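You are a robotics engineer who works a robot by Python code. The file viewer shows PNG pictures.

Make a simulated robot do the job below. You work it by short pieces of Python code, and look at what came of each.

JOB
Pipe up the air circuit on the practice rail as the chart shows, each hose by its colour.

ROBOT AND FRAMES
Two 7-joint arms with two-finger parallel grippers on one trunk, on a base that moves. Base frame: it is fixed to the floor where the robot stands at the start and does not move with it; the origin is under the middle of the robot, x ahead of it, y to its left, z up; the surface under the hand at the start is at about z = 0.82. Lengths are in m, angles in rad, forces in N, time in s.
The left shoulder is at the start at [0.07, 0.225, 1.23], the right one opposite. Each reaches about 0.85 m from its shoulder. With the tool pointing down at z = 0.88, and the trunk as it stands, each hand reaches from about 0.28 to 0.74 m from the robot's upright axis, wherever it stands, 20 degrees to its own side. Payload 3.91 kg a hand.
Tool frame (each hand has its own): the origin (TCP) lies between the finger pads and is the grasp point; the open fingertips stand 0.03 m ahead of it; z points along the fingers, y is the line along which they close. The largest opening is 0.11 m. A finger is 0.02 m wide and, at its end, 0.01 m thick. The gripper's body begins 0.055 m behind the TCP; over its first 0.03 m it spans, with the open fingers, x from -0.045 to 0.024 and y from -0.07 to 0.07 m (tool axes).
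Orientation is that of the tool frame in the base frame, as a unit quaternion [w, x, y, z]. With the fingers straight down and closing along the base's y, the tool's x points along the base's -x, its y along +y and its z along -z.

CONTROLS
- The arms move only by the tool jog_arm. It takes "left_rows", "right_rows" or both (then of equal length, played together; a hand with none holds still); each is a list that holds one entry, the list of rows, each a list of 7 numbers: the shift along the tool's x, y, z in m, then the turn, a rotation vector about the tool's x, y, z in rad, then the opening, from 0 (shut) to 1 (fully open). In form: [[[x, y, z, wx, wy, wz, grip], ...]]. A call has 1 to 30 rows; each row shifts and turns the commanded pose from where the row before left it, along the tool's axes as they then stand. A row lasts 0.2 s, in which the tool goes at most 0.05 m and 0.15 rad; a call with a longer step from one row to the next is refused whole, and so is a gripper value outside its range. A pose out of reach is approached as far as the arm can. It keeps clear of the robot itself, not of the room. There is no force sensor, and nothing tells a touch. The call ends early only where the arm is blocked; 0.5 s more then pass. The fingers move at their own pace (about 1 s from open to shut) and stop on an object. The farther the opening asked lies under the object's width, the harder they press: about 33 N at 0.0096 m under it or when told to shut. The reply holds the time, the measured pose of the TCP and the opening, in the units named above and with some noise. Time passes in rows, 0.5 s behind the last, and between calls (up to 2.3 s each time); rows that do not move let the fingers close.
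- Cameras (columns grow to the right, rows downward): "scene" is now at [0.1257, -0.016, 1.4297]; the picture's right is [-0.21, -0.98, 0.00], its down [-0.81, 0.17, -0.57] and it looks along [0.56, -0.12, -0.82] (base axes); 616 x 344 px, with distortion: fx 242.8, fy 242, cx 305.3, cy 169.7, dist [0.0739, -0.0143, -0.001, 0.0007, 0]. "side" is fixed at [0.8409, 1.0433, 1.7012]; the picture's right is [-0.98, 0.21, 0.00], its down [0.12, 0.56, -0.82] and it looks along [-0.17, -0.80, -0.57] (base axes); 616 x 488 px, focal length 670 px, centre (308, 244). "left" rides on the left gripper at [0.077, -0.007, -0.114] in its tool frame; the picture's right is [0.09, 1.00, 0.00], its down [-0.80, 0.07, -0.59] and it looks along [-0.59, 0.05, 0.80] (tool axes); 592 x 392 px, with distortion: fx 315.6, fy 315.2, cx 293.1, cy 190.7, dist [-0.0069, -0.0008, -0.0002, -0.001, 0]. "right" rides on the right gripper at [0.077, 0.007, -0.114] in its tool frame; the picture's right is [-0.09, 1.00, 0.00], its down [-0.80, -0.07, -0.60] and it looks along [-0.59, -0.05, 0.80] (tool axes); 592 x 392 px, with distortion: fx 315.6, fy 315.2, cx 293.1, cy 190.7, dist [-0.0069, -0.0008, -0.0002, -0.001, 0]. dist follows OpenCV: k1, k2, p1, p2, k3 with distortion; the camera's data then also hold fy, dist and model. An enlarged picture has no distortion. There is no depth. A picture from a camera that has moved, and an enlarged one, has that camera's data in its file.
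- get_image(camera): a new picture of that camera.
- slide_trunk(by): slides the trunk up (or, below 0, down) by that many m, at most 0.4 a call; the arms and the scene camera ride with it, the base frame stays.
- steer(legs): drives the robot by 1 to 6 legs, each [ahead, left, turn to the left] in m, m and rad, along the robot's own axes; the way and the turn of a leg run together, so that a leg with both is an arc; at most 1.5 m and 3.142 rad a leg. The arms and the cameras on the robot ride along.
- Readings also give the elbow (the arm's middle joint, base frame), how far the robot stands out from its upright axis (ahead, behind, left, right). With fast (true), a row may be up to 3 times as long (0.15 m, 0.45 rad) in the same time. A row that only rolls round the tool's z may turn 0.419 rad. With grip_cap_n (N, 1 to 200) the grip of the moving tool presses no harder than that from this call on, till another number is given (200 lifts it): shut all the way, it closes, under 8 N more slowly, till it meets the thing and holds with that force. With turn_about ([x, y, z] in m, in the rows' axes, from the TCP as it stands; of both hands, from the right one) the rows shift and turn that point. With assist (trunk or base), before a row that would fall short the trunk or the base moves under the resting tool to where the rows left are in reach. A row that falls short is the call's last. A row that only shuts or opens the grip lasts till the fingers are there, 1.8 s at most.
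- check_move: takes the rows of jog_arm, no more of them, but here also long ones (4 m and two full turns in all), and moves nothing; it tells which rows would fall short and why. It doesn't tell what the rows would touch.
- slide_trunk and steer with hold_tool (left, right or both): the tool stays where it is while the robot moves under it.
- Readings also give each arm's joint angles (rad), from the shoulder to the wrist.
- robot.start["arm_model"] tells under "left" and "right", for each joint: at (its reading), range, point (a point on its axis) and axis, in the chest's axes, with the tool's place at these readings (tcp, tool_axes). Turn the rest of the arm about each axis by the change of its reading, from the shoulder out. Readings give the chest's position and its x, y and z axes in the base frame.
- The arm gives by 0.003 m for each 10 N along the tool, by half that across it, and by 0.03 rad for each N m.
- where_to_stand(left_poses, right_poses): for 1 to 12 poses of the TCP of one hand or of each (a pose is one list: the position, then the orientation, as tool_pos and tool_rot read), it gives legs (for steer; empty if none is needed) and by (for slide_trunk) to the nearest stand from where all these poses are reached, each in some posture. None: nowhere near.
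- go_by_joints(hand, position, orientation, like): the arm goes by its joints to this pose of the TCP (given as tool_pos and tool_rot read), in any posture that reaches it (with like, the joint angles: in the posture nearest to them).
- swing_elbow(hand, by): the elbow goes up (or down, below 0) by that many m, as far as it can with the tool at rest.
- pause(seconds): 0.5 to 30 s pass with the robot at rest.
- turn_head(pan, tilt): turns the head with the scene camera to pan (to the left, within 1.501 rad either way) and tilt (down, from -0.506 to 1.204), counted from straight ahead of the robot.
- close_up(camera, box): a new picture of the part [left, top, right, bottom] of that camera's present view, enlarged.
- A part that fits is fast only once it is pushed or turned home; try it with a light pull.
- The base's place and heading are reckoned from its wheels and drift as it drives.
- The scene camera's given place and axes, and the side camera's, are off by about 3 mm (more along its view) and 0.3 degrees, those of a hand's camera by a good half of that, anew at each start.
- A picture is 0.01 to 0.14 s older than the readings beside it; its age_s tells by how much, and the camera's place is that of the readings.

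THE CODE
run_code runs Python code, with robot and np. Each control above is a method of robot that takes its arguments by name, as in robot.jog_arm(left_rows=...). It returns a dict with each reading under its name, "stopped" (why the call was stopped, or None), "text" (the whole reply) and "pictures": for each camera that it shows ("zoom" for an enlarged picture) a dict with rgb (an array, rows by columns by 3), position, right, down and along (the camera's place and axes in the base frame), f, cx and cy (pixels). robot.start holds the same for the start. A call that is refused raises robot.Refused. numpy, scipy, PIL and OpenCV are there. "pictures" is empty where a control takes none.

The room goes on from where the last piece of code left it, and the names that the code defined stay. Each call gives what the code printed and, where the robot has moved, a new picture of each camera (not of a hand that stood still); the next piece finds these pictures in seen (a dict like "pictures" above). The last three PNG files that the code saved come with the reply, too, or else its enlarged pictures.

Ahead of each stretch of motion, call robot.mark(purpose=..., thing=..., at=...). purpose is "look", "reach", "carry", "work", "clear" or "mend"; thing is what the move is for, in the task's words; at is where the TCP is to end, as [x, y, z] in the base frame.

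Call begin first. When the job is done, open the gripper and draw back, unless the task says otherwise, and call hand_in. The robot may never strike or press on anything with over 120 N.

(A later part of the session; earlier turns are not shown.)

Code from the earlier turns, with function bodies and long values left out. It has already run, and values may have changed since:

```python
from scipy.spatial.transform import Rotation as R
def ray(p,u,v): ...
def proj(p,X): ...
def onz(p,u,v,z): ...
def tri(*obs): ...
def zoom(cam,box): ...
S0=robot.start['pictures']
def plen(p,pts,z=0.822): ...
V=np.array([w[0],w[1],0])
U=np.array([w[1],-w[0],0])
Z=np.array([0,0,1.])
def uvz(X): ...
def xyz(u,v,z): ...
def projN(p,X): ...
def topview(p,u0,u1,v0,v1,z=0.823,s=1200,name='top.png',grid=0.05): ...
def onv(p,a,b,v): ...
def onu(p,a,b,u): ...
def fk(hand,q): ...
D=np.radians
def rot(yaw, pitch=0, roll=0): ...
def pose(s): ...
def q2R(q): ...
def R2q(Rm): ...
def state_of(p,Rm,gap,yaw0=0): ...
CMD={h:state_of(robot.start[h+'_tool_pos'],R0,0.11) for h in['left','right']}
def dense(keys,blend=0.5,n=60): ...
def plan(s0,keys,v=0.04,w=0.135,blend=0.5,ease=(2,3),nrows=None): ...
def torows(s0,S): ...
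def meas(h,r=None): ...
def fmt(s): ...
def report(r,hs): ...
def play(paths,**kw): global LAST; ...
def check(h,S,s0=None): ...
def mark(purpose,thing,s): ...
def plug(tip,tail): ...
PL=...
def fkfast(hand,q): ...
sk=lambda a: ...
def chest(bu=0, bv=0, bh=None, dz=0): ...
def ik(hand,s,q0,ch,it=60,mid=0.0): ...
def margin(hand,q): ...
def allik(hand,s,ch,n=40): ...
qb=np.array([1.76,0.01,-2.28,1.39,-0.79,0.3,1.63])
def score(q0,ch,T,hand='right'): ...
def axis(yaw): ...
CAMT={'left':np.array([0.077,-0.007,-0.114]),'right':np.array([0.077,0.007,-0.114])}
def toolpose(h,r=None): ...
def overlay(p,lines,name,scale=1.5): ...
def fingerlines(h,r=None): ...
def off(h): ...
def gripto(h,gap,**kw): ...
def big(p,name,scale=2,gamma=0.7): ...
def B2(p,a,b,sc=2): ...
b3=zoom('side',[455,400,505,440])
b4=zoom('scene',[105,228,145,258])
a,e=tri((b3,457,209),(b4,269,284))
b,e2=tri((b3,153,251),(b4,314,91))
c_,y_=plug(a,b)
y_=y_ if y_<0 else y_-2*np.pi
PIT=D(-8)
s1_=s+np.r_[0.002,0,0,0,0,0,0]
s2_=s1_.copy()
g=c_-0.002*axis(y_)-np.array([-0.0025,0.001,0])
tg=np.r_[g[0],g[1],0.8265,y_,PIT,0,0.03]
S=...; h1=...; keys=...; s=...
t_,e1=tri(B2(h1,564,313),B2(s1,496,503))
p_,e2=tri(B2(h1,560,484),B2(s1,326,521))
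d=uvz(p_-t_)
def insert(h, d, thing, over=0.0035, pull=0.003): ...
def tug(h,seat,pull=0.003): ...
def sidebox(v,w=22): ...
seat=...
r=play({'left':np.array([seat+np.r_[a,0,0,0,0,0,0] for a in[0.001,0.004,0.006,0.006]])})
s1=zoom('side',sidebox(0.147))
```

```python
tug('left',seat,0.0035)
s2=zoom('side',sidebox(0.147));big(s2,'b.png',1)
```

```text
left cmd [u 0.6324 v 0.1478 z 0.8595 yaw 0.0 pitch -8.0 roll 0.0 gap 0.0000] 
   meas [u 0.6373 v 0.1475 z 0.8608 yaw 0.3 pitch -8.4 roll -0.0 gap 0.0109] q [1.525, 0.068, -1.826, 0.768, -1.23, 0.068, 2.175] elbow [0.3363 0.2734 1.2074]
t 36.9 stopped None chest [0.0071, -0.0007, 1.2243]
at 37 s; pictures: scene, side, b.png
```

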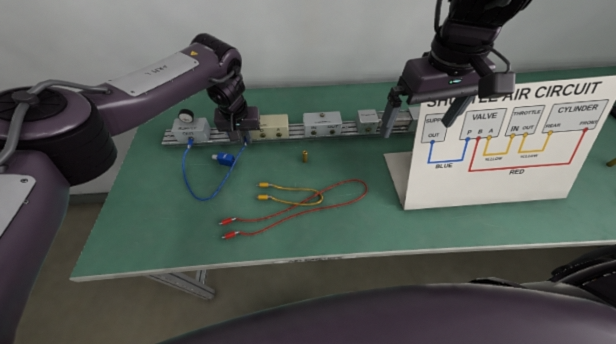

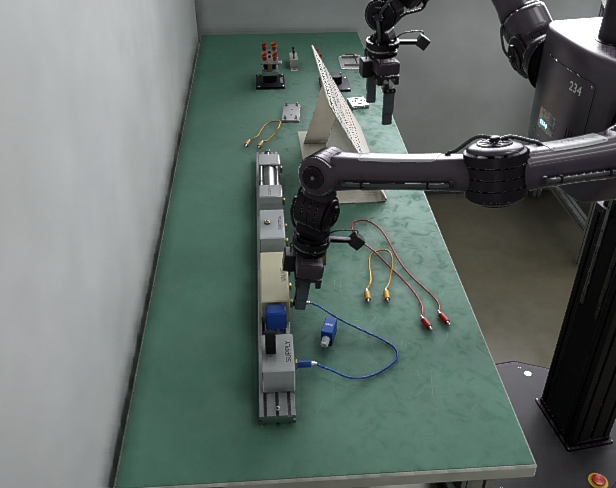

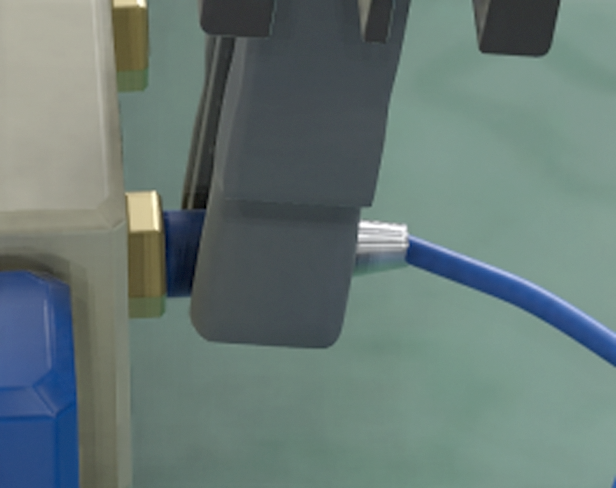

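```python
def release(h,seat,gap=0.03):
    a=seat.copy();a[0]-=0.001;a[6]=0;b=a.copy();b[6]=gap
    return play({h:np.array([a,b])})
park=np.r_[0.36,0.44,1.04,0,0,0,0.03]
mark('clear','blue hose',park)
release('left',seat)
s=CMD['left'].copy()
r=play({'left':plan(s,[s+np.r_[-0.01,0,0.09,0,0,0,0],park],v=0.045)})
CHn=(np.array(r['chest position'])+[0.0035,0,0],R.from_matrix(np.array(r['chest axes']).T).as_matrix())
qa=np.array(r['right_joint angles'])
for tgt in [np.r_[.495,.094,.95,D(88),D(-8),0,.03],np.r_[.42,0.0,1.1,D(60),D(-8),0,.03]]:
    qq,e,W=ik('right',tgt,qb,CHn,mid=0.3);print(qq,e)
    for t in np.linspace(0,1,11):
        p,Rm,pts,_=fkfast('right',qa+(qq-qa)*t);print('  %.1f'%t,uvz(CHn[0]+CHn[1]@p),'z',(CHn[1]@Rm)[:,2],'elbow',uvz(CHn[0]+CHn[1]@pts[3]))
```

```text
left cmd [u 0.6349 v 0.1478 z 0.8595 yaw 0.0 pitch -8.0 roll 0.0 gap 0.0300] 
   meas [u 0.6337 v 0.1483 z 0.8619 yaw 0.2 pitch -7.7 roll 0.1 gap 0.0300] q [1.524, 0.056, -1.831, 0.742, -1.237, 0.082, 2.161] elbow [0.3371 0.2679 1.2072]
t 38.3 stopped None chest [0.0055, -0.0002, 1.2252]
left cmd [u 0.3600 v 0.4400 z 1.0400 yaw 0.0 pitch 0.0 roll 0.0 gap 0.0300] 
   meas [u 0.3668 v 0.4297 z 1.0370 yaw 0.0 pitch -0.5 roll 0.0 gap 0.0300] q [2.632, 1.131, -2.531, 1.923, -1.478, 0.37, 2.042] elbow [0.0844 0.5079 1.3393]
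t 42.0 stopped None chest [0.004, 0.0003, 1.2266]
[ 1.9667  0.1453 -2.0828  1.5353 -0.9796  0.4061  1.6108] 8.494289361983933e-07
  0.0 [ 0.4355 -0.2217  1.1195] z [ 0.0028 -0.0019 -1.    ] elbow [ 0.2103 -0.4127  1.423 ]
  0.1 [ 0.452  -0.2722  1.1207] z [ 0.1029  0.1824 -0.9778] elbow [ 0.1684 -0.4615  1.3808]
  0.2 [ 0.463  -0.2931  1.0999] z [ 0.1861  0.3728 -0.9091] elbow [ 0.1476 -0.4937  1.321 ]
  0.3 [ 0.4767 -0.2758  1.0682] z [ 0.2246  0.5506 -0.804 ] elbow [ 0.153  -0.5067  1.2559]
  0.4 [ 0.4922 -0.2212  1.04  ] z [ 0.1994  0.6964 -0.6894] elbow [ 0.1837 -0.4998  1.1989]
  0.5 [ 0.5013 -0.1399  1.0238] z [ 0.1099  0.7908 -0.6022] elbow [ 0.2333 -0.4745  1.1616]
  0.6 [ 0.4959 -0.0495  1.0179] z [-0.0202  0.8163 -0.5773] elbow [ 0.2909 -0.4336  1.1514]
  0.7 [0.4769 0.0306 1.0124] z [-0.1447  0.7606 -0.6329] elbow [ 0.3442 -0.3813  1.1698]
  0.8 [0.4574 0.0844 0.9987] z [-0.2058  0.6202 -0.757 ] elbow [ 0.3819 -0.3221  1.2125]
  0.9 [0.4581 0.1039 0.9797] z [-0.1549  0.4044 -0.9014] elbow [ 0.3961 -0.2603  1.2709]
  1.0 [0.4949 0.0906 0.9743] z [ 0.0237  0.1371 -0.9903] elbow [ 0.3835 -0.1994  1.3338]
[ 2.4381  0.4956 -2.0052  2.0381 -1.1003  0.5937  2.2322] 1.5824540876926348e-06
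  0.0 [ 0.4355 -0.2217  1.1195] z [ 0.0028 -0.0019 -1.    ] elbow [ 0.2103 -0.4127  1.423 ]
  0.1 [ 0.4397 -0.265   1.1324] z [ 0.1034  0.1482 -0.9835] elbow [ 0.1606 -0.4569  1.3911]
  0.2 [ 0.441  -0.2776  1.1292] z [ 0.1877  0.3232 -0.9275] elbow [ 0.133  -0.4884  1.3406]
  0.3 [ 0.4464 -0.2575  1.1211] z [ 0.2309  0.4982 -0.8358] elbow [ 0.1329 -0.5053  1.2845]
  0.4 [ 0.4532 -0.2097  1.1191] z [ 0.2132  0.6458 -0.7331] elbow [ 0.1591 -0.5068  1.2371]
  0.5 [ 0.4536 -0.1449  1.1268] z [ 0.1349  0.741  -0.6578] elbow [ 0.2043 -0.4942  1.2103]
  0.6 [ 0.4417 -0.0772  1.1388] z [ 0.0236  0.7648 -0.6439] elbow [ 0.2566 -0.4695  1.2115]
  0.7 [ 0.4199 -0.0202  1.1454] z [-0.0736  0.7072 -0.7032] elbow [ 0.3025 -0.4359  1.2416]
  0.8 [0.4    0.0148 1.1404] z [-0.1081  0.5694 -0.8149] elbow [ 0.3298 -0.3966  1.2952]
  0.9 [0.3966 0.0213 1.128 ] z [-0.0524  0.3634 -0.9302] elbow [ 0.3302 -0.3546  1.3621]
  1.0 [ 0.4183 -0.003   1.1243] z [ 0.0853  0.1099 -0.9903] elbow [ 0.3007 -0.3121  1.4298]
at 42 s; pictures: scene, left, side
```

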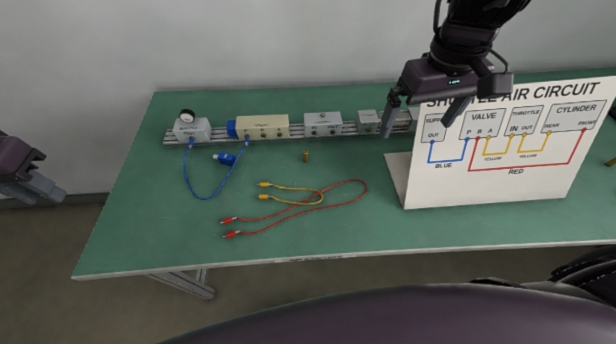

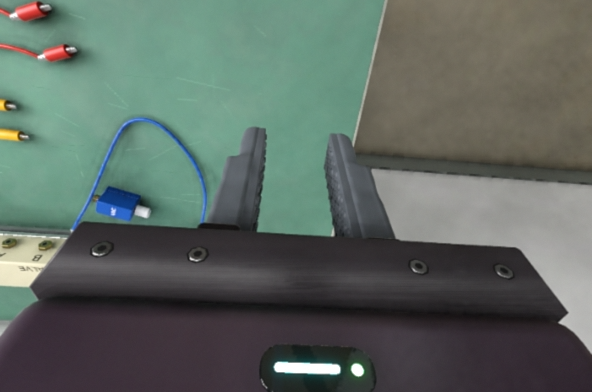

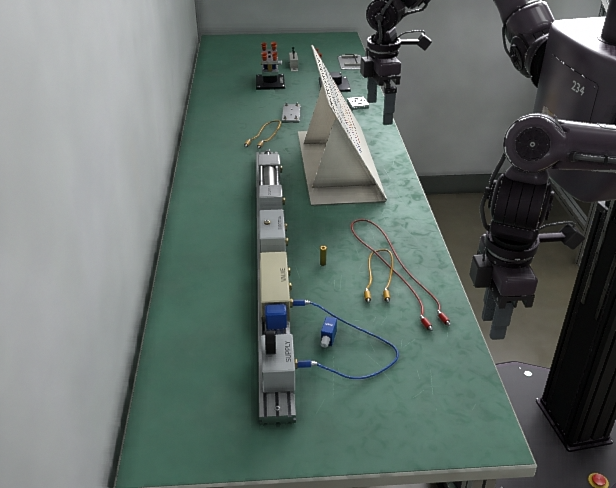

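```python
bs=zoom('side',[290,285,415,390]);bc=zoom('scene',[170,130,270,210])
def mask(p,col):
    a=p['rgb'].astype(int);r_,g_,b_=a[...,0],a[...,1],a[...,2]
    if col=='blue':return (b_>g_+25)&(b_>r_+40)
    if col=='red':return (r_>g_+45)&(g_<b_+22)
    if col=='yellow':return (r_>b_+50)&(g_>b_+30)&(r_>g_)
from scipy import ndimage as ndi
def carve(ps,col,u0,u1,v0,v1,z0=0.818,z1=0.875,st=0.002):
    G=np.stack(np.meshgrid(np.arange(u0,u1,st),np.arange(v0,v1,st),np.arange(z0,z1,st),indexing='ij'),-1)
    X=G[...,0:1]*U+G[...,1:2]*V+G[...,2:3]*Z;ok=np.ones(G.shape[:3],bool)
    for p in ps:
        m=ndi.binary_dilation(mask(p,col),iterations=2);a,b=projN(p,X);a=np.round(a).astype(int);b=np.round(b).astype(int)
        ins=(a>=0)&(a<m.shape[1])&(b>=0)&(b<m.shape[0]);ok&=ins&m[np.clip(b,0,m.shape[0]-1),np.clip(a,0,m.shape[1]-1)]
    return G[ok]
Q=carve([bs,bc],'blue',0.42,0.66,0.12,0.37)
for u in np.arange(0.61,0.44,-0.015):
    q=Q[np.abs(Q[:,0]-u)<0.0015]
    L=q[q[:,1]>0.275];Rr=q[(q[:,1]<0.275)]
    print('%.3f'%u,L.mean(0) if len(L) else None,Rr.mean(0) if len(Rr) else None)
topview(bc,0.40,0.68,0.10,0.40,z=0.835,s=2000,name='top1.png')
ys=zoom('scene',[250,140,375,225]);topview(ys,0.38,0.66,-0.22,0.14,z=0.823,s=2400,name='top2.png')
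```

```text
0.610 [0.61   0.3184 0.8571] [0.61   0.1526 0.8594]
0.595 [0.5951 0.3228 0.8529] [0.5949 0.2037 0.8407]
0.580 [0.58   0.3253 0.8451] [0.58   0.2039 0.8442]
0.565 [0.5651 0.3258 0.8364] [0.565  0.1977 0.8583]
0.550 [0.55   0.3234 0.8298] [0.55  0.188 0.839]
0.535 [0.5352 0.3187 0.8242] [0.5349 0.1957 0.8351]
0.520 [0.52   0.3125 0.8215] [0.52   0.2038 0.8325]
0.505 [0.505  0.3048 0.8209] [0.5049 0.2125 0.8287]
0.490 [0.49   0.2949 0.8249] [0.49   0.2213 0.8262]
0.475 [0.4749 0.2822 0.8397] [0.475  0.2319 0.8231]
0.460 None [0.46  0.26  0.823]
0.445 None None
at 42 s; pictures: top1.png, top2.png
```

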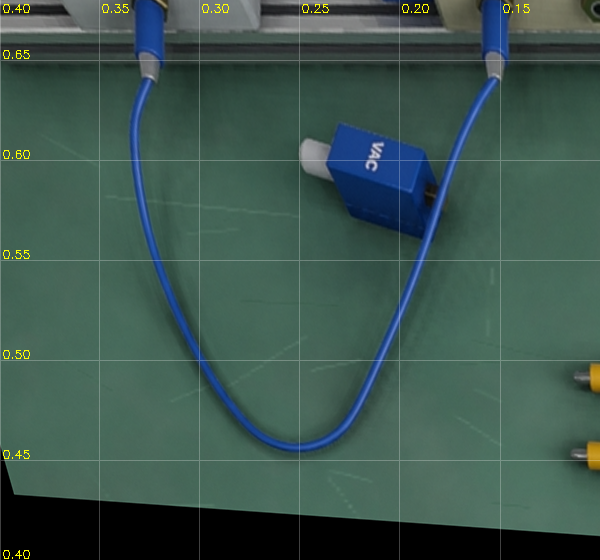

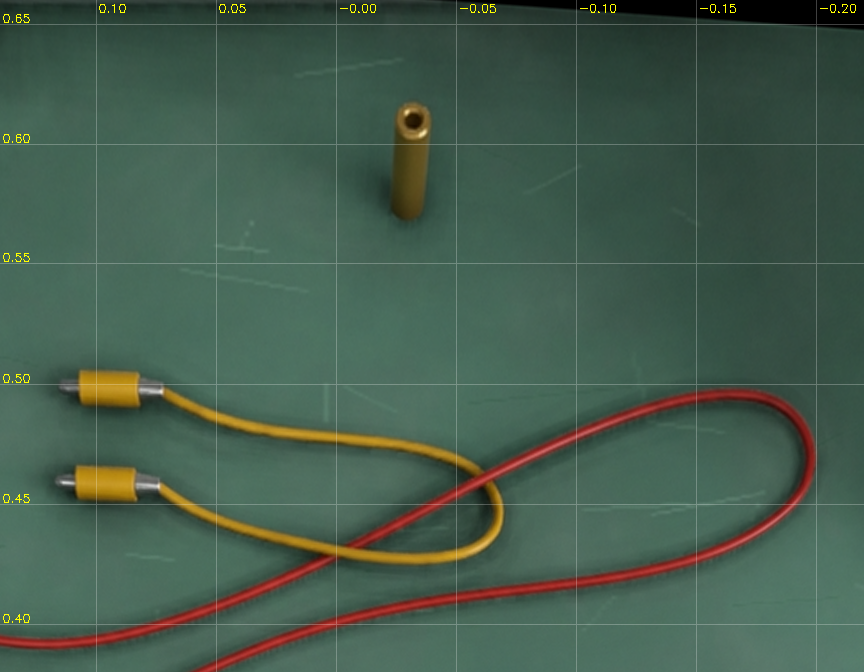

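```python
from scipy.spatial import cKDTree
def grid2(a,b,c,st=0.005,tri_=False):
    a,b,c=map(np.array,(a,b,c));n=int(np.linalg.norm(b-a)/st)+2;m=int(np.linalg.norm(c-a)/st)+2
    s,t=np.meshgrid(np.linspace(0,1,n),np.linspace(0,1,m));s,t=s.ravel(),t.ravel()
    if tri_:k=s+t<=1.0001;s,t=s[k],t[k]
    return a+s[:,None]*(b-a)+t[:,None]*(c-a)
CHART=np.vstack([grid2([0.392,-0.277,0.822],[0.547,-0.277,1.087],[0.398,-0.696,0.822]),
 grid2([0.575,-0.359,0.822],[0.40,-0.359,0.822],[0.518,-0.359,1.02],tri_=True),grid2([0.579,-0.611,0.822],[0.40,-0.611,0.822],[0.52,-0.611,1.02],tri_=True),
 grid2([0.392,-0.276,0.823],[0.585,-0.275,0.823],[0.398,-0.695,0.823],0.01)])
RAIL=np.vstack([grid2([0.657,0.36,0.891],[0.715,0.36,0.891],[0.657,-0.42,0.891]),grid2([0.657,0.36,0.891],[0.657,0.36,0.84],[0.657,-0.42,0.891])])
TC,TR=cKDTree(CHART),cKDTree(RAIL)
def boxpts(x0,x1,y0,y1,z0,z1,st=0.008):
    g=np.stack(np.meshgrid(*[np.linspace(a,b,int((b-a)/st)+2) for a,b in[(x0,x1),(y0,y1),(z0,z1)]]),-1).reshape(-1,3);return g
def handpts(h,gap=0.03):
    cy=CAMT[h][1];al=np.array([-0.59,0,0.8]);dn=np.array([-0.8,0,-0.59])
    cb=boxpts(-0.016,0.016,-0.016,0.016,-0.03,0.002)
    cam=CAMT[h]+cb[:,0:1]*dn+cb[:,1:2]*np.array([0,1.,0])+cb[:,2:3]*al
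    return dict(fing=np.vstack([boxpts(-0.01,0.01,gap/2,gap/2+0.012,-0.055,0.03),boxpts(-0.01,0.01,-gap/2-0.012,-gap/2,-0.055,0.03)]),
      body=np.vstack([boxpts(-0.025,0.025,-0.07,0.07,-0.105,-0.055),boxpts(-0.047,-0.02,-0.025,0.025,-0.11,-0.055)]),
      cam=np.vstack([cam,boxpts(0.03,0.09,cy-0.008,cy+0.008,-0.15,-0.12)]))
HP={h:handpts(h) for h in['left','right']}
MU=np.array([U,V,Z])
def clear(h,q,ch,tree=TC):
    p,Rm,pts,_=fkfast(h,q);c,A=ch;p=c+A@p;Rm=A@Rm;W=(c+pts@A.T)@MU.T;o={}
    for k,P_ in HP[h].items():o[k]=tree.query((p+P_@Rm.T)@MU.T)[0].min()
    seg=lambda a,b:a+np.linspace(0,1,20)[:,None]*(b-a)
    o['wrist']=min(tree.query(seg(uvz(p-0.11*Rm[:,2]),W[5]))[0].min()-0.042,tree.query(seg(W[5],W[4]))[0].min()-0.05)
    o['fore']=tree.query(seg(W[3],W[4]))[0].min()-0.045
    o['upper']=tree.query(seg(W[1],W[3]))[0].min()-0.06
    return o
fo=lambda o:' '.join('%s %.3f'%kv for kv in o.items())
for tgt in [np.r_[.495,.094,.95,D(88),D(-8),0,.03],np.r_[.46,.08,1.0,D(88),D(-8),0,.03],np.r_[.44,.07,1.02,D(88),D(-8),0,.03]]:
    qq,e,W=ik('right',tgt,qb,CHn,mid=0.3);print(qq,e)
    os_=[clear('right',qa+(qq-qa)*t,CHn) for t in np.linspace(0,1,31)]
    print(fo({k:min(o[k] for o in os_) for k in os_[0]}))
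print(fo(clear('right',qa,CHn)))
```

```text
[ 1.9667  0.1453 -2.0828  1.5353 -0.9796  0.4061  1.6108] 8.494289361983933e-07
fing 0.015 body 0.001 cam 0.074 wrist 0.011 fore 0.069 upper 0.147
[ 2.1206  0.2222 -2.053   1.7263 -0.9862  0.4606  1.7186] 2.5660134719840496e-10
fing 0.037 body 0.012 cam 0.107 wrist 0.046 fore 0.120 upper 0.170
[ 2.187   0.2691 -2.033   1.8234 -0.9913  0.4819  1.7693] 8.81182800778885e-08
fing 0.046 body 0.026 cam 0.122 wrist 0.063 fore 0.144 upper 0.181
fing 0.091 body 0.113 cam 0.214 wrist 0.147 fore 0.285 upper 0.396
at 42 s; pictures: none, as the robot has not moved
```

```python
for mid_ in [np.r_[.41,-0.10,1.05,D(45),0,0,.03],np.r_[.40,-0.06,1.03,D(50),0,0,.03],np.r_[.38,-0.08,1.06,D(50),0,0,.03]]:
  check('right',plan(CMD['right'],[mid_]))
  q1,e,W=ik('right',mid_,qa,CHn);print('mid',q1,e)
  for tgt in [np.r_[.495,.094,.93,D(88),D(-8),0,.03],np.r_[.48,.09,.97,D(88),D(-8),0,.03]]:
    qq,e,W=ik('right',tgt,qb,CHn,mid=0.3);print(' ',qq,e)
    os_=[clear('right',q1+(qq-q1)*t,CHn) for t in np.linspace(0,1,31)]
    print('  ',fo({k:min(o[k] for o in os_) for k in os_[0]}))
    P_=np.array([uvz(CHn[0]+CHn[1]@fkfast('right',q1+(qq-q1)*t)[0]) for t in np.linspace(0,1,11)]);print('   tcp range',P_.min(0),P_.max(0))
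```

```text
every row is in reach
mid [-0.6554  2.4921  0.921   2.1746 -1.1478  0.5559  2.3305] 1.9483050123229212e-05
  [ 1.9171  0.1422 -2.0849  1.5211 -0.9736  0.3652  1.5974] 1.4937986144671228e-06
   fing 0.001 body 0.001 cam 0.060 wrist 0.001 fore 0.052 upper 0.139
   tcp range [ 0.41   -0.2802  0.9543] [0.5154 0.1097 1.1089]
  [ 2.0287  0.1729 -2.0711  1.6164 -0.981   0.4242  1.66  ] 2.738749582367183e-07
   fing 0.010 body 0.001 cam 0.080 wrist 0.021 fore 0.087 upper 0.152
   tcp range [ 0.41   -0.2705  0.9943] [0.5103 0.1092 1.1152]
every row is in reach
mid [-0.8466  2.5597  1.0961  2.1482 -1.2051  0.4715  2.3444] 1.9588672909304336e-06
  [ 1.9171  0.1422 -2.0849  1.5211 -0.9736  0.3652  1.5974] 1.4937986144671228e-06
   fing 0.001 body 0.001 cam 0.051 wrist -0.009 fore 0.042 upper 0.137
   tcp range [ 0.4    -0.2959  0.9543] [0.5176 0.1102 1.1023]
  [ 2.0287  0.1729 -2.0711  1.6164 -0.981   0.4242  1.66  ] 2.738749582367183e-07
   fing 0.001 body 0.000 cam 0.070 wrist 0.012 fore 0.077 upper 0.149
   tcp range [ 0.4    -0.2858  0.9943] [0.5142 0.11   1.1087]
every row is in reach
mid [-0.6884  2.494   1.0625  2.2411 -1.1963  0.575   2.3585] 5.4474830656969946e-05
  [ 1.9171  0.1422 -2.0849  1.5211 -0.9736  0.3652  1.5974] 1.4937986144671228e-06
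   fing 0.017 body 0.001 cam 0.072 wrist 0.015 fore 0.064 upper 0.139
   tcp range [ 0.38   -0.2609  0.9543] [0.5113 0.1127 1.1236]
  [ 2.0287  0.1729 -2.0711  1.6164 -0.981   0.4242  1.66  ] 2.738749582367183e-07
   fing 0.033 body 0.003 cam 0.093 wrist 0.037 fore 0.099 upper 0.152
   tcp range [ 0.38   -0.252   0.9943] [0.5047 0.1118 1.1292]
at 42 s; pictures: scene, side
```

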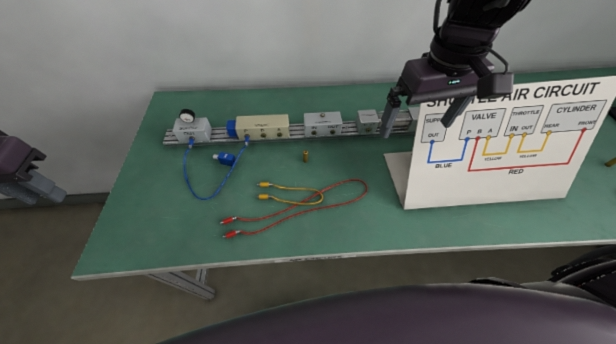

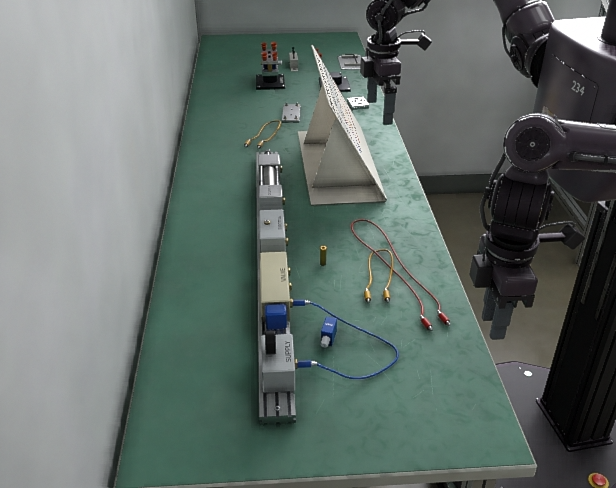

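```python
for tgt in [np.r_[.42,0.0,1.1,D(60),D(-8),0,.03],np.r_[.39,0.02,1.08,D(75),D(-8),0,.03],np.r_[.40,0.03,1.06,D(80),D(-8),0,.03],np.r_[.38,0.0,1.1,D(70),D(-8),0,.03]]:
    qq,e,W=ik('right',tgt,qb,CHn,mid=0.3);print(tgt[:3],qq,e)
    HP['right']=handpts('right',0.11)
    os_=[clear('right',qa+(qq-qa)*t,CHn) for t in np.linspace(0,1,31)]
    print('  ',fo({k:min(o[k] for o in os_) for k in os_[0]}))
    P_=np.array([uvz(CHn[0]+CHn[1]@fkfast('right',qa+(qq-qa)*t)[0]) for t in np.linspace(0,1,21)]);print('   tcp range',P_.min(0),P_.max(0))
HP['right']=handpts('right',0.03)
```

```text
[0.42 0.   1.1 ] [ 2.4381  0.4956 -2.0052  2.0381 -1.1003  0.5937  2.2322] 1.5824540876926348e-06
   fing 0.054 body 0.069 cam 0.172 wrist 0.110 fore 0.213 upper 0.230
   tcp range [ 0.3954 -0.2776  1.1189] [0.4547 0.0218 1.1454]
[0.39 0.02 1.08] [ 2.3859  0.4669 -1.9584  2.0968 -1.0566  0.5605  2.0855] 9.89035757313693e-07
   fing 0.054 body 0.069 cam 0.173 wrist 0.112 fore 0.213 upper 0.222
   tcp range [ 0.3703 -0.2726  1.1043] [0.4508 0.0394 1.1447]
[0.4  0.03 1.06] [ 2.3272  0.4267 -1.9828  2.0504 -1.0327  0.5199  1.9827] 6.685994486287103e-07
   fing 0.045 body 0.058 cam 0.160 wrist 0.100 fore 0.196 upper 0.212
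   tcp range [ 0.3783 -0.2742  1.0843] [0.4565 0.0499 1.129 ]
[0.38 0.   1.1 ] [ 2.4609  0.5363 -1.9493  2.1579 -1.0832  0.6106  2.1692] 2.789662347339097e-07
   fing 0.064 body 0.082 cam 0.188 wrist 0.126 fore 0.232 upper 0.238
   tcp range [ 0.3625 -0.2717  1.1195] [0.443  0.0208 1.158 ]
at 42 s; pictures: none, as the robot has not moved
```

```python
tgt=np.r_[.39,0.02,1.08,D(75),D(-8),0,.11]
qq,e,W=ik('right',tgt,qb,CHn,mid=0.3)
p,Rm=pose(tgt)
mark('reach','yellow hose, first plug',np.r_[PL['Yf'][0],PL['Yf'][1],D(-8),0,0.03])
r=robot.go_by_joints(hand='right',position=[float(x) for x in p],orientation=[float(x) for x in R2q(Rm)],like=[float(x) for x in qq])
LAST=r;CMD['right']=tgt.copy();print(r['text']);report(r,['right','left'])
```

```text
time_s: 48.4
left_tool_pos: [0.4217, 0.377, 1.0621]
left_tool_rot: [0.004, 0.068, 0.998, 0.0]
left_finger_gap: 0.03
left_joint angles: [2.658, 1.119, -2.562, 1.927, -1.463, 0.384, 2.047]
left_elbow: [0.1497, 0.4894, 1.3425]
right_tool_pos: [0.3874, -0.0364, 1.1044]
right_tool_rot: [0.057, -0.551, 0.832, 0.039]
right_finger_gap: 0.1102
right_joint angles: [2.334, 0.483, -1.888, 2.089, -1.133, 0.546, 2.068]
right_elbow: [0.2739, -0.3433, 1.4116]
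trunk travel left (down, up): [-0.72, 0.22]
robot x, y, heading: [0.001, -0.0011, -0.002]
stands out: [0.473, 0.265, 0.57, 0.415]
chest position: [0.0048, 0.0015, 1.2241]
chest axes: [[1.0, 0.0, -0.0034], [0.0, 1.0, -0.0012], [0.0034, 0.0012, 1.0]]
head pan, tilt: [-0.208, 0.963]
right cmd [u 0.3900 v 0.0200 z 1.0800 yaw 75.0 pitch -8.0 roll 0.0 gap 0.1100] 
   meas [u 0.3896 v 0.0199 z 1.0801 yaw 74.9 pitch -7.9 roll 0.1 gap 0.1102] q [2.334, 0.483, -1.888, 2.089, -1.133, 0.546, 2.068] elbow [ 0.318  -0.3029  1.4116]
left cmd [u 0.3600 v 0.4400 z 1.0400 yaw 0.0 pitch 0.0 roll 0.0 gap 0.0300] 
   meas [u 0.3667 v 0.4309 z 1.0376 yaw 0.0 pitch -0.5 roll 0.0 gap 0.0300] q [2.658, 1.119, -2.562, 1.927, -1.463, 0.384, 2.047] elbow [0.0818 0.5052 1.3425]
t 48.4 stopped None chest [0.0048, 0.0015, 1.2241]
at 48 s; pictures: scene, right, side
```

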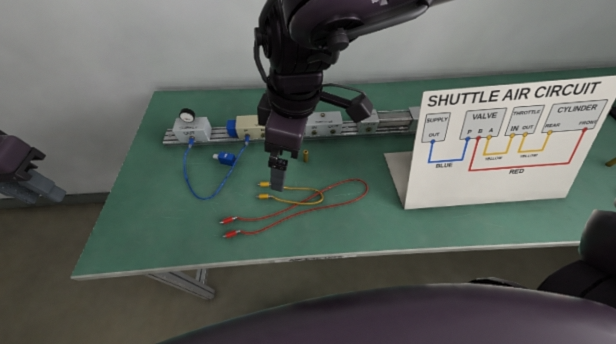

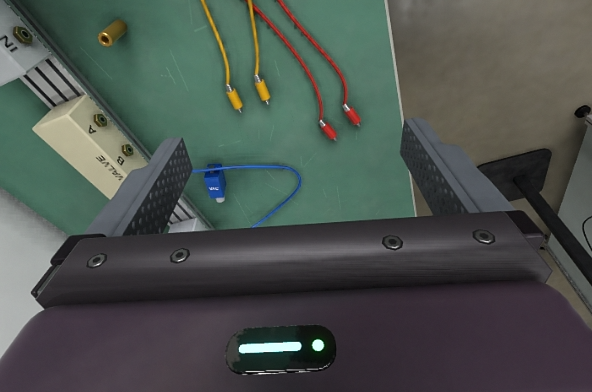

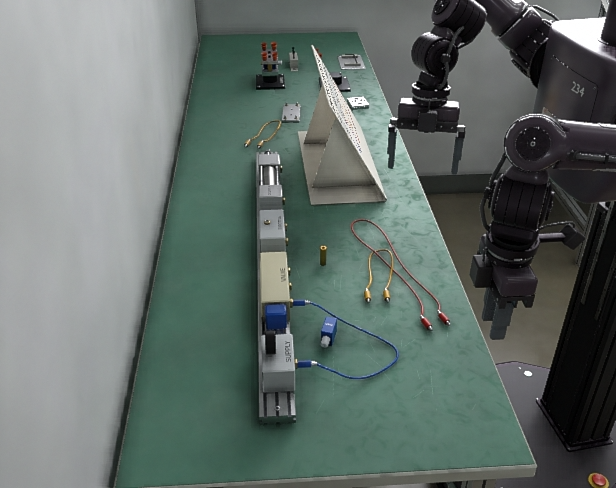

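```python
c_,y_=PL['Yf'];PIT=D(-8)
g=c_-0.002*axis(y_)
tg=np.r_[g[0],g[1],0.8272,y_,PIT,0,0.03]
s=CMD['right'].copy()
S=plan(s,[np.r_[g[0],g[1],0.90,y_,PIT,0,0.03],tg],v=0.03,ease=(2,4))
# fingers narrow early on the way
S[:,6]=np.maximum(0.03,0.11-0.08*np.arange(1,len(S)+1)/4)
check('right',S)
mark('reach','yellow hose, first plug',tg)
r=play({'right':S})
hg=zoom('right',[220,70,370,190])
```

```text
every row is in reach
right cmd [u 0.4952 v 0.0921 z 0.8272 yaw 88.2 pitch -8.0 roll 0.0 gap 0.0300] 
   meas [u 0.4947 v 0.0920 z 0.8265 yaw 88.4 pitch -8.0 roll 0.1 gap 0.0302] q [1.735, 0.08, -2.213, 1.426, -0.82, 0.246, 1.569] elbow [ 0.3969 -0.1798  1.2682]
t 51.3 stopped None chest [0.0047, 0.0014, 1.2286]
at 51 s; pictures: scene, right, side, 113_zoom.png
```

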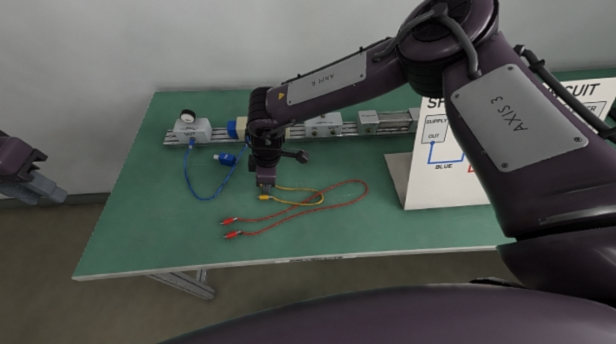

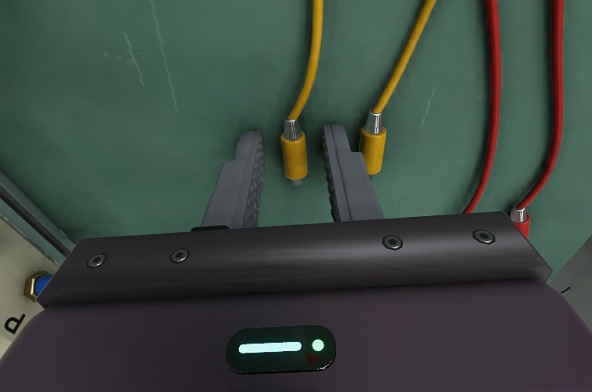

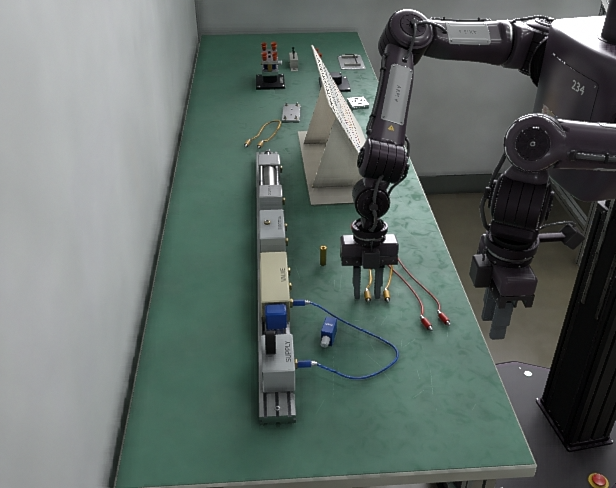

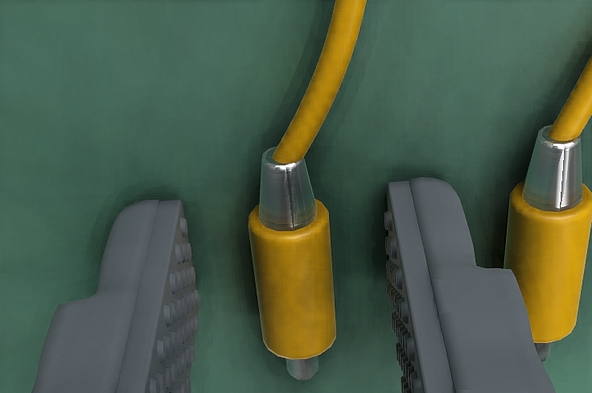

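```python
r=gripto('right',0)
if 0.009<r['right_finger_gap']<0.015:
    s=CMD['right'].copy()
    end=np.r_[0.617,-0.062,0.8605,0,PIT,0,0]
    keys=[s+np.r_[0.0,-0.008,0.04,D(-3),0,0,0],np.r_[0.505,0.0,0.888,D(52),PIT,0,0],np.r_[0.545,-0.082,0.888,D(10),PIT,0,0],np.r_[0.595,-0.068,0.864,0,PIT,0,0],end]
    S=plan(s,keys,v=0.02,w=0.12);check('right',S)
    mark('carry','yellow hose to throttle IN',end+np.r_[0.02,0,0,0,0,0,0])
    r=play({'right':S})
    h1=zoom('right',[250,155,340,225]);s1=zoom('side',sidebox(-0.062,20));big(h1,'a.png');big(s1,'b.png')
```

```text
right cmd [u 0.4952 v 0.0921 z 0.8272 yaw 88.2 pitch -8.0 roll 0.0 gap 0.0000] 
   meas [u 0.4945 v 0.0921 z 0.8267 yaw 88.4 pitch -7.9 roll 0.1 gap 0.0110] q [1.737, 0.08, -2.213, 1.426, -0.82, 0.248, 1.571] elbow [ 0.3969 -0.1798  1.2682]
t 52.1 stopped None chest [0.0047, 0.0016, 1.2284]
every row is in reach
right cmd [u 0.6170 v -0.0620 z 0.8605 yaw 0.0 pitch -8.0 roll 0.0 gap 0.0000] 
   meas [u 0.6168 v -0.0621 z 0.8604 yaw -0.1 pitch -7.8 roll 0.2 gap 0.0109] q [1.709, 0.358, -2.1, 1.271, -1.073, 0.14, 2.656] elbow [ 0.3942 -0.2636  1.2559]
t 56.4 stopped None chest [0.0051, 0.0018, 1.2263]
at 56 s; pictures: scene, right, side, a.png, b.png
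```

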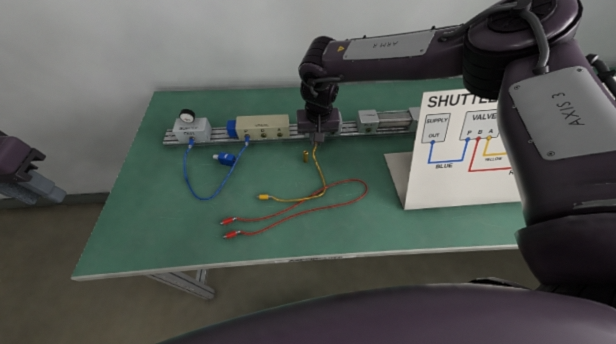

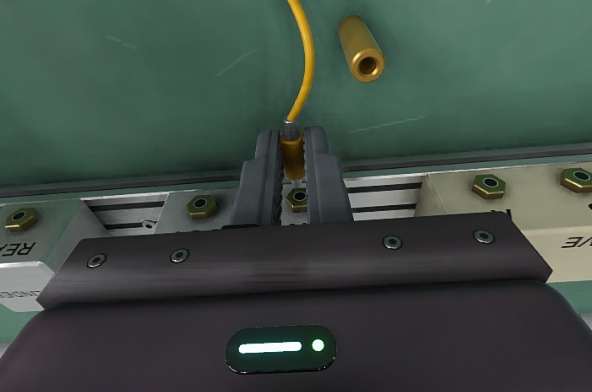

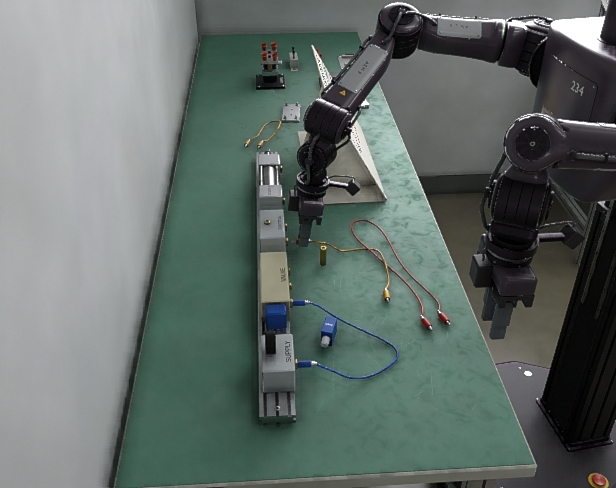

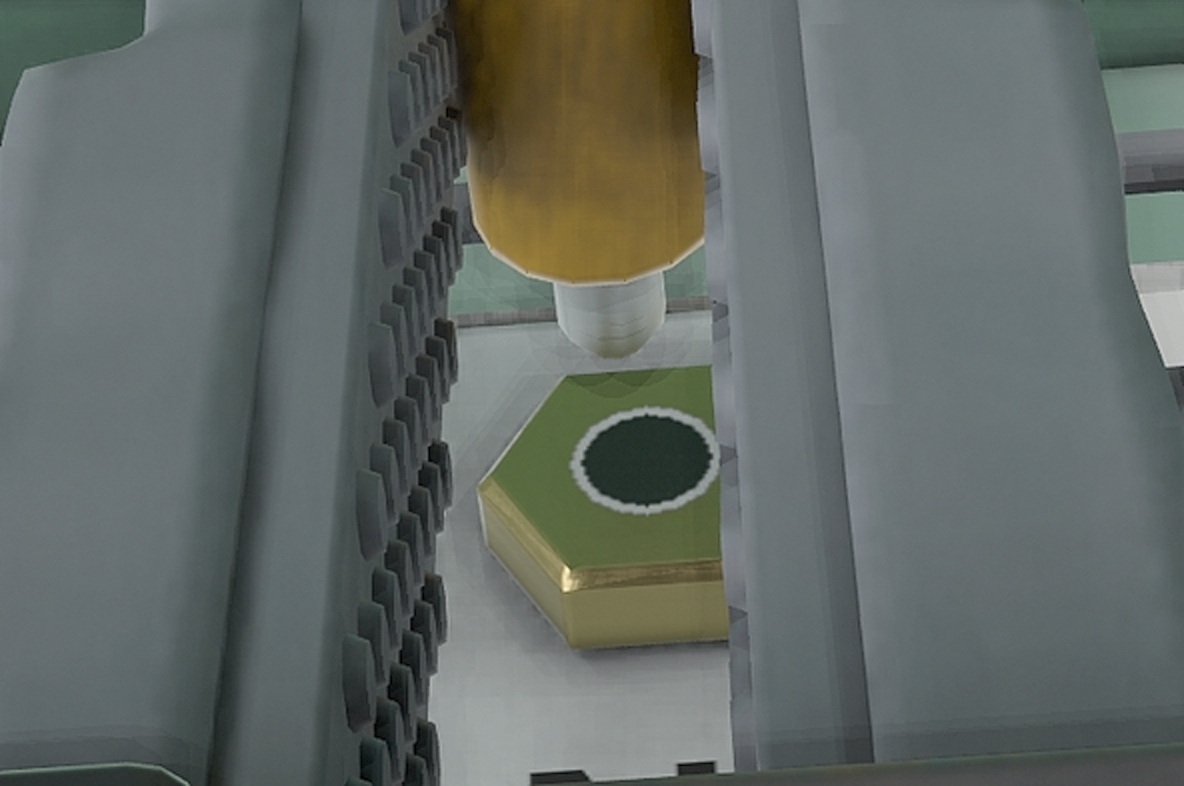

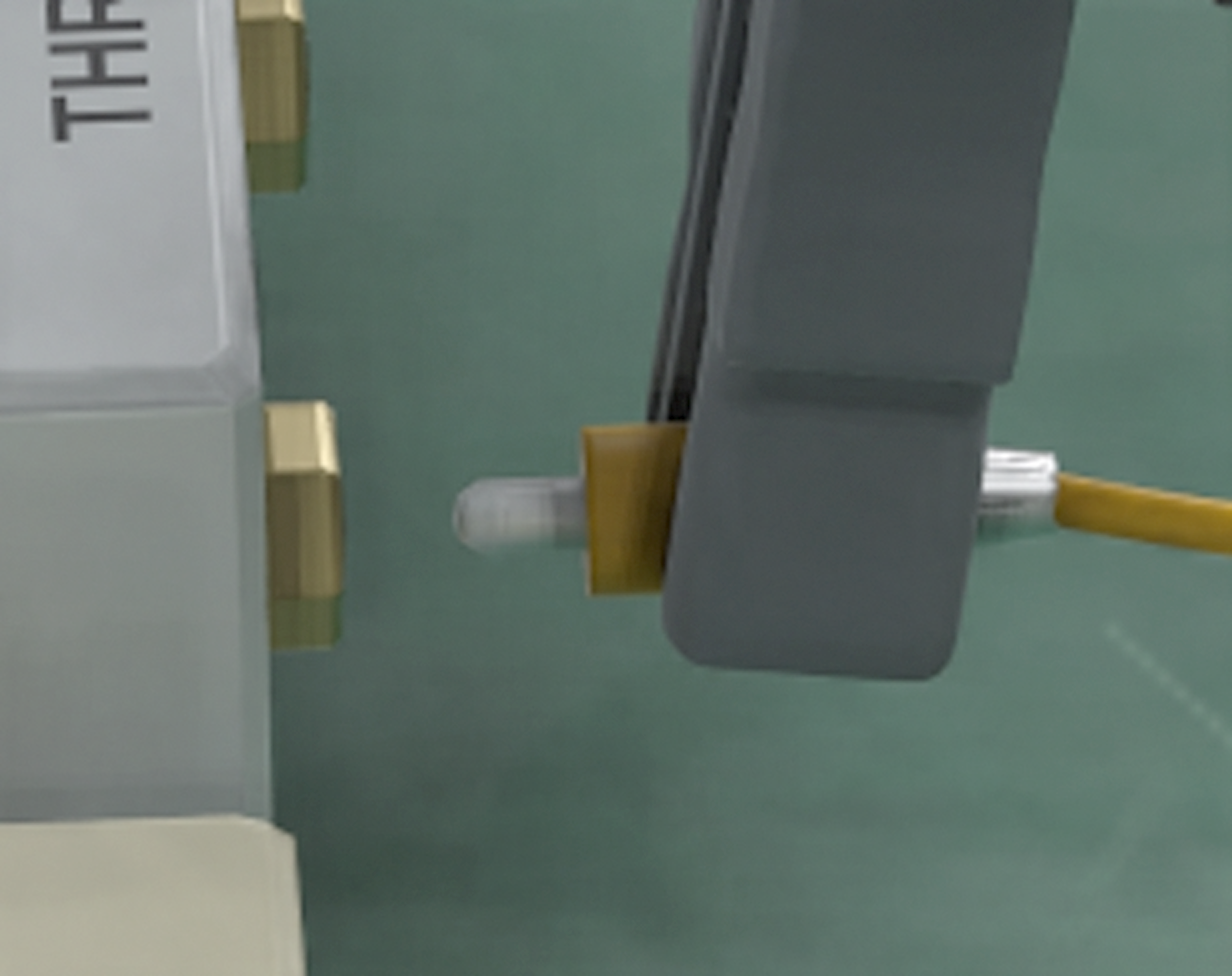

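```python
def rel(th,ts,ph,ps):
    t_,e1=tri(B2(h1,*th),B2(s1,*ts));p_,e2=tri(B2(h1,*ph),B2(s1,*ps))
    d=uvz(p_-t_);print('tip',uvz(t_),e1,'port',uvz(p_),e2,'port-tip',d*1000);return d
d=rel((611,304),(490,515),(647,460),(343,526))
if np.abs(d[1:]).max()<0.003:
    seat=insert('right',d,'yellow hose into throttle IN',over=0.0055)
    s1=zoom('side',sidebox(-0.062,20));big(s1,'a.png',1)
```

```text
tip [ 0.6394 -0.0622  0.8591] [0.0007 0.0007] port [ 0.6501 -0.0611  0.8594] [0.0008 0.0008] port-tip [10.6733  1.0259  0.3544]
right cmd [u 0.6399 v -0.0610 z 0.8609 yaw 0.0 pitch -8.0 roll 0.0 gap 0.0000] 
   meas [u 0.6343 v -0.0604 z 0.8611 yaw 0.0 pitch -7.2 roll 0.0 gap 0.0109] q [1.688, 0.302, -2.107, 1.136, -1.082, 0.199, 2.592] elbow [ 0.3974 -0.246   1.2508]
t 58.4 stopped None chest [0.0025, 0.0013, 1.2269]
at 58 s; pictures: scene, right, side, a.png
```

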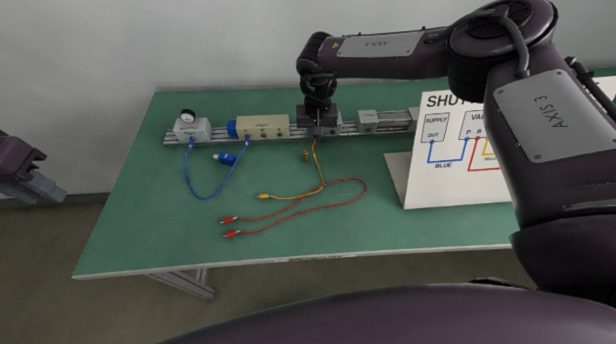

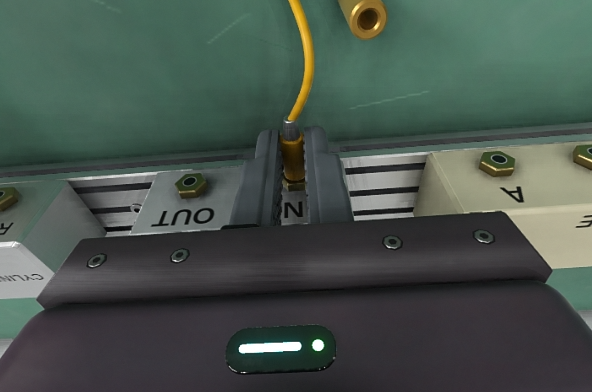

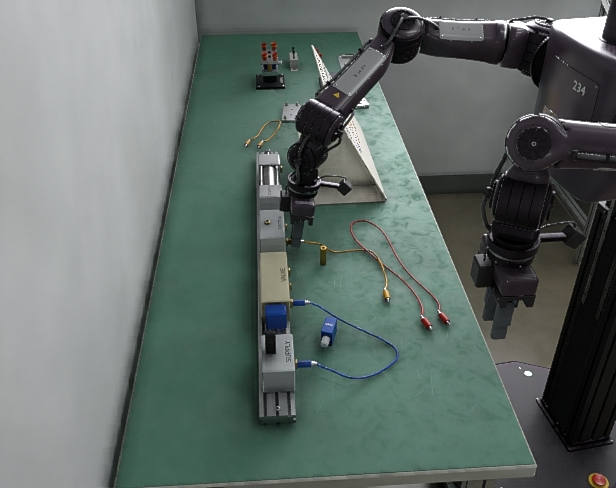

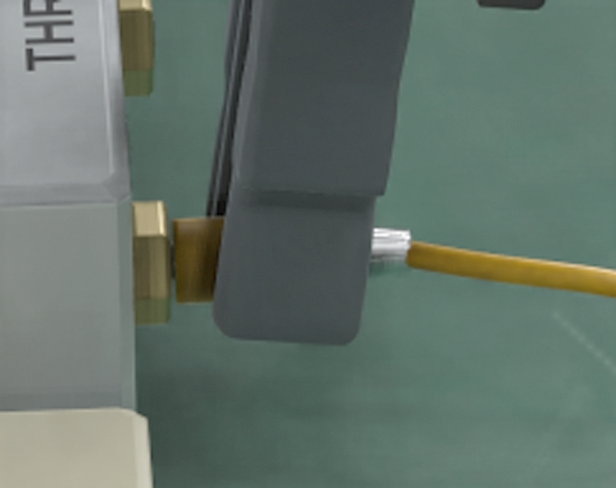

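```python
r=play({'right':np.array([seat+np.r_[0.0075,0,0,0,0,0,0]])})
s1=zoom('side',sidebox(-0.062,20));big(s1,'a.png',1)
```

```text
right cmd [u 0.6419 v -0.0610 z 0.8609 yaw 0.0 pitch -8.0 roll 0.0 gap 0.0000] 
   meas [u 0.6342 v -0.0604 z 0.8612 yaw 0.1 pitch -7.1 roll 0.0 gap 0.0109] q [1.686, 0.298, -2.107, 1.127, -1.084, 0.202, 2.588] elbow [ 0.3976 -0.2452  1.2512]
t 58.7 stopped None chest [0.0017, 0.0009, 1.2263]
at 59 s; pictures: scene, side, a.png
```

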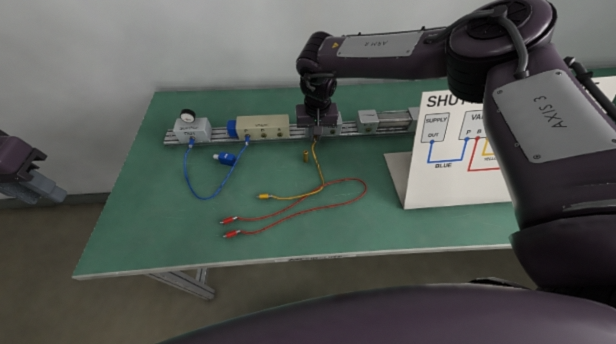

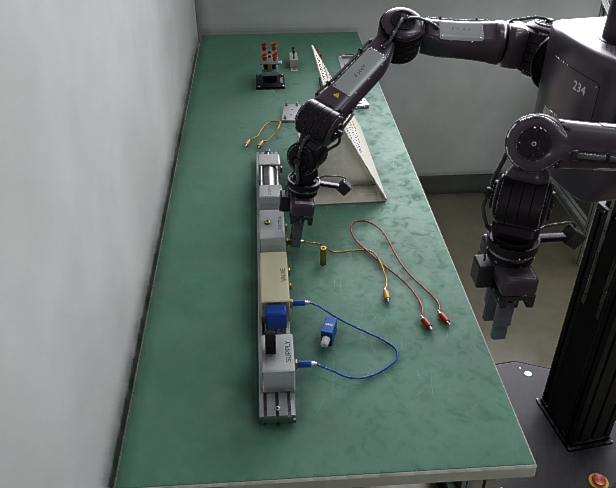

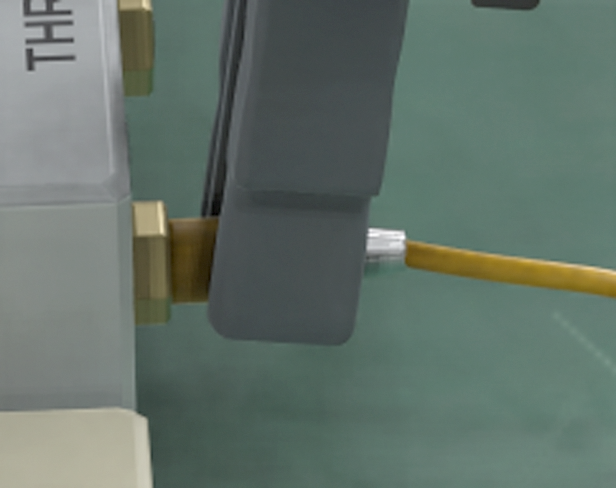

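```python
tug('right',seat,0.0035)
s2=zoom('side',sidebox(-0.062,20));big(s2,'a.png',1)
pa=zoom('side',[367,278,407,310]);pb=zoom('scene',[248,184,284,208]);big(pa,'b.png',1,1);big(pb,'c.png',1,1)
```

```text
right cmd [u 0.6309 v -0.0610 z 0.8609 yaw 0.0 pitch -8.0 roll 0.0 gap 0.0000] 
   meas [u 0.6343 v -0.0604 z 0.8608 yaw 0.0 pitch -8.4 roll 0.2 gap 0.0109] q [1.693, 0.33, -2.096, 1.189, -1.073, 0.157, 2.615] elbow [ 0.3985 -0.2531  1.2524]
t 59.6 stopped None chest [0.0061, 0.0017, 1.2266]
at 60 s; pictures: scene, side, a.png, b.png, c.png
```

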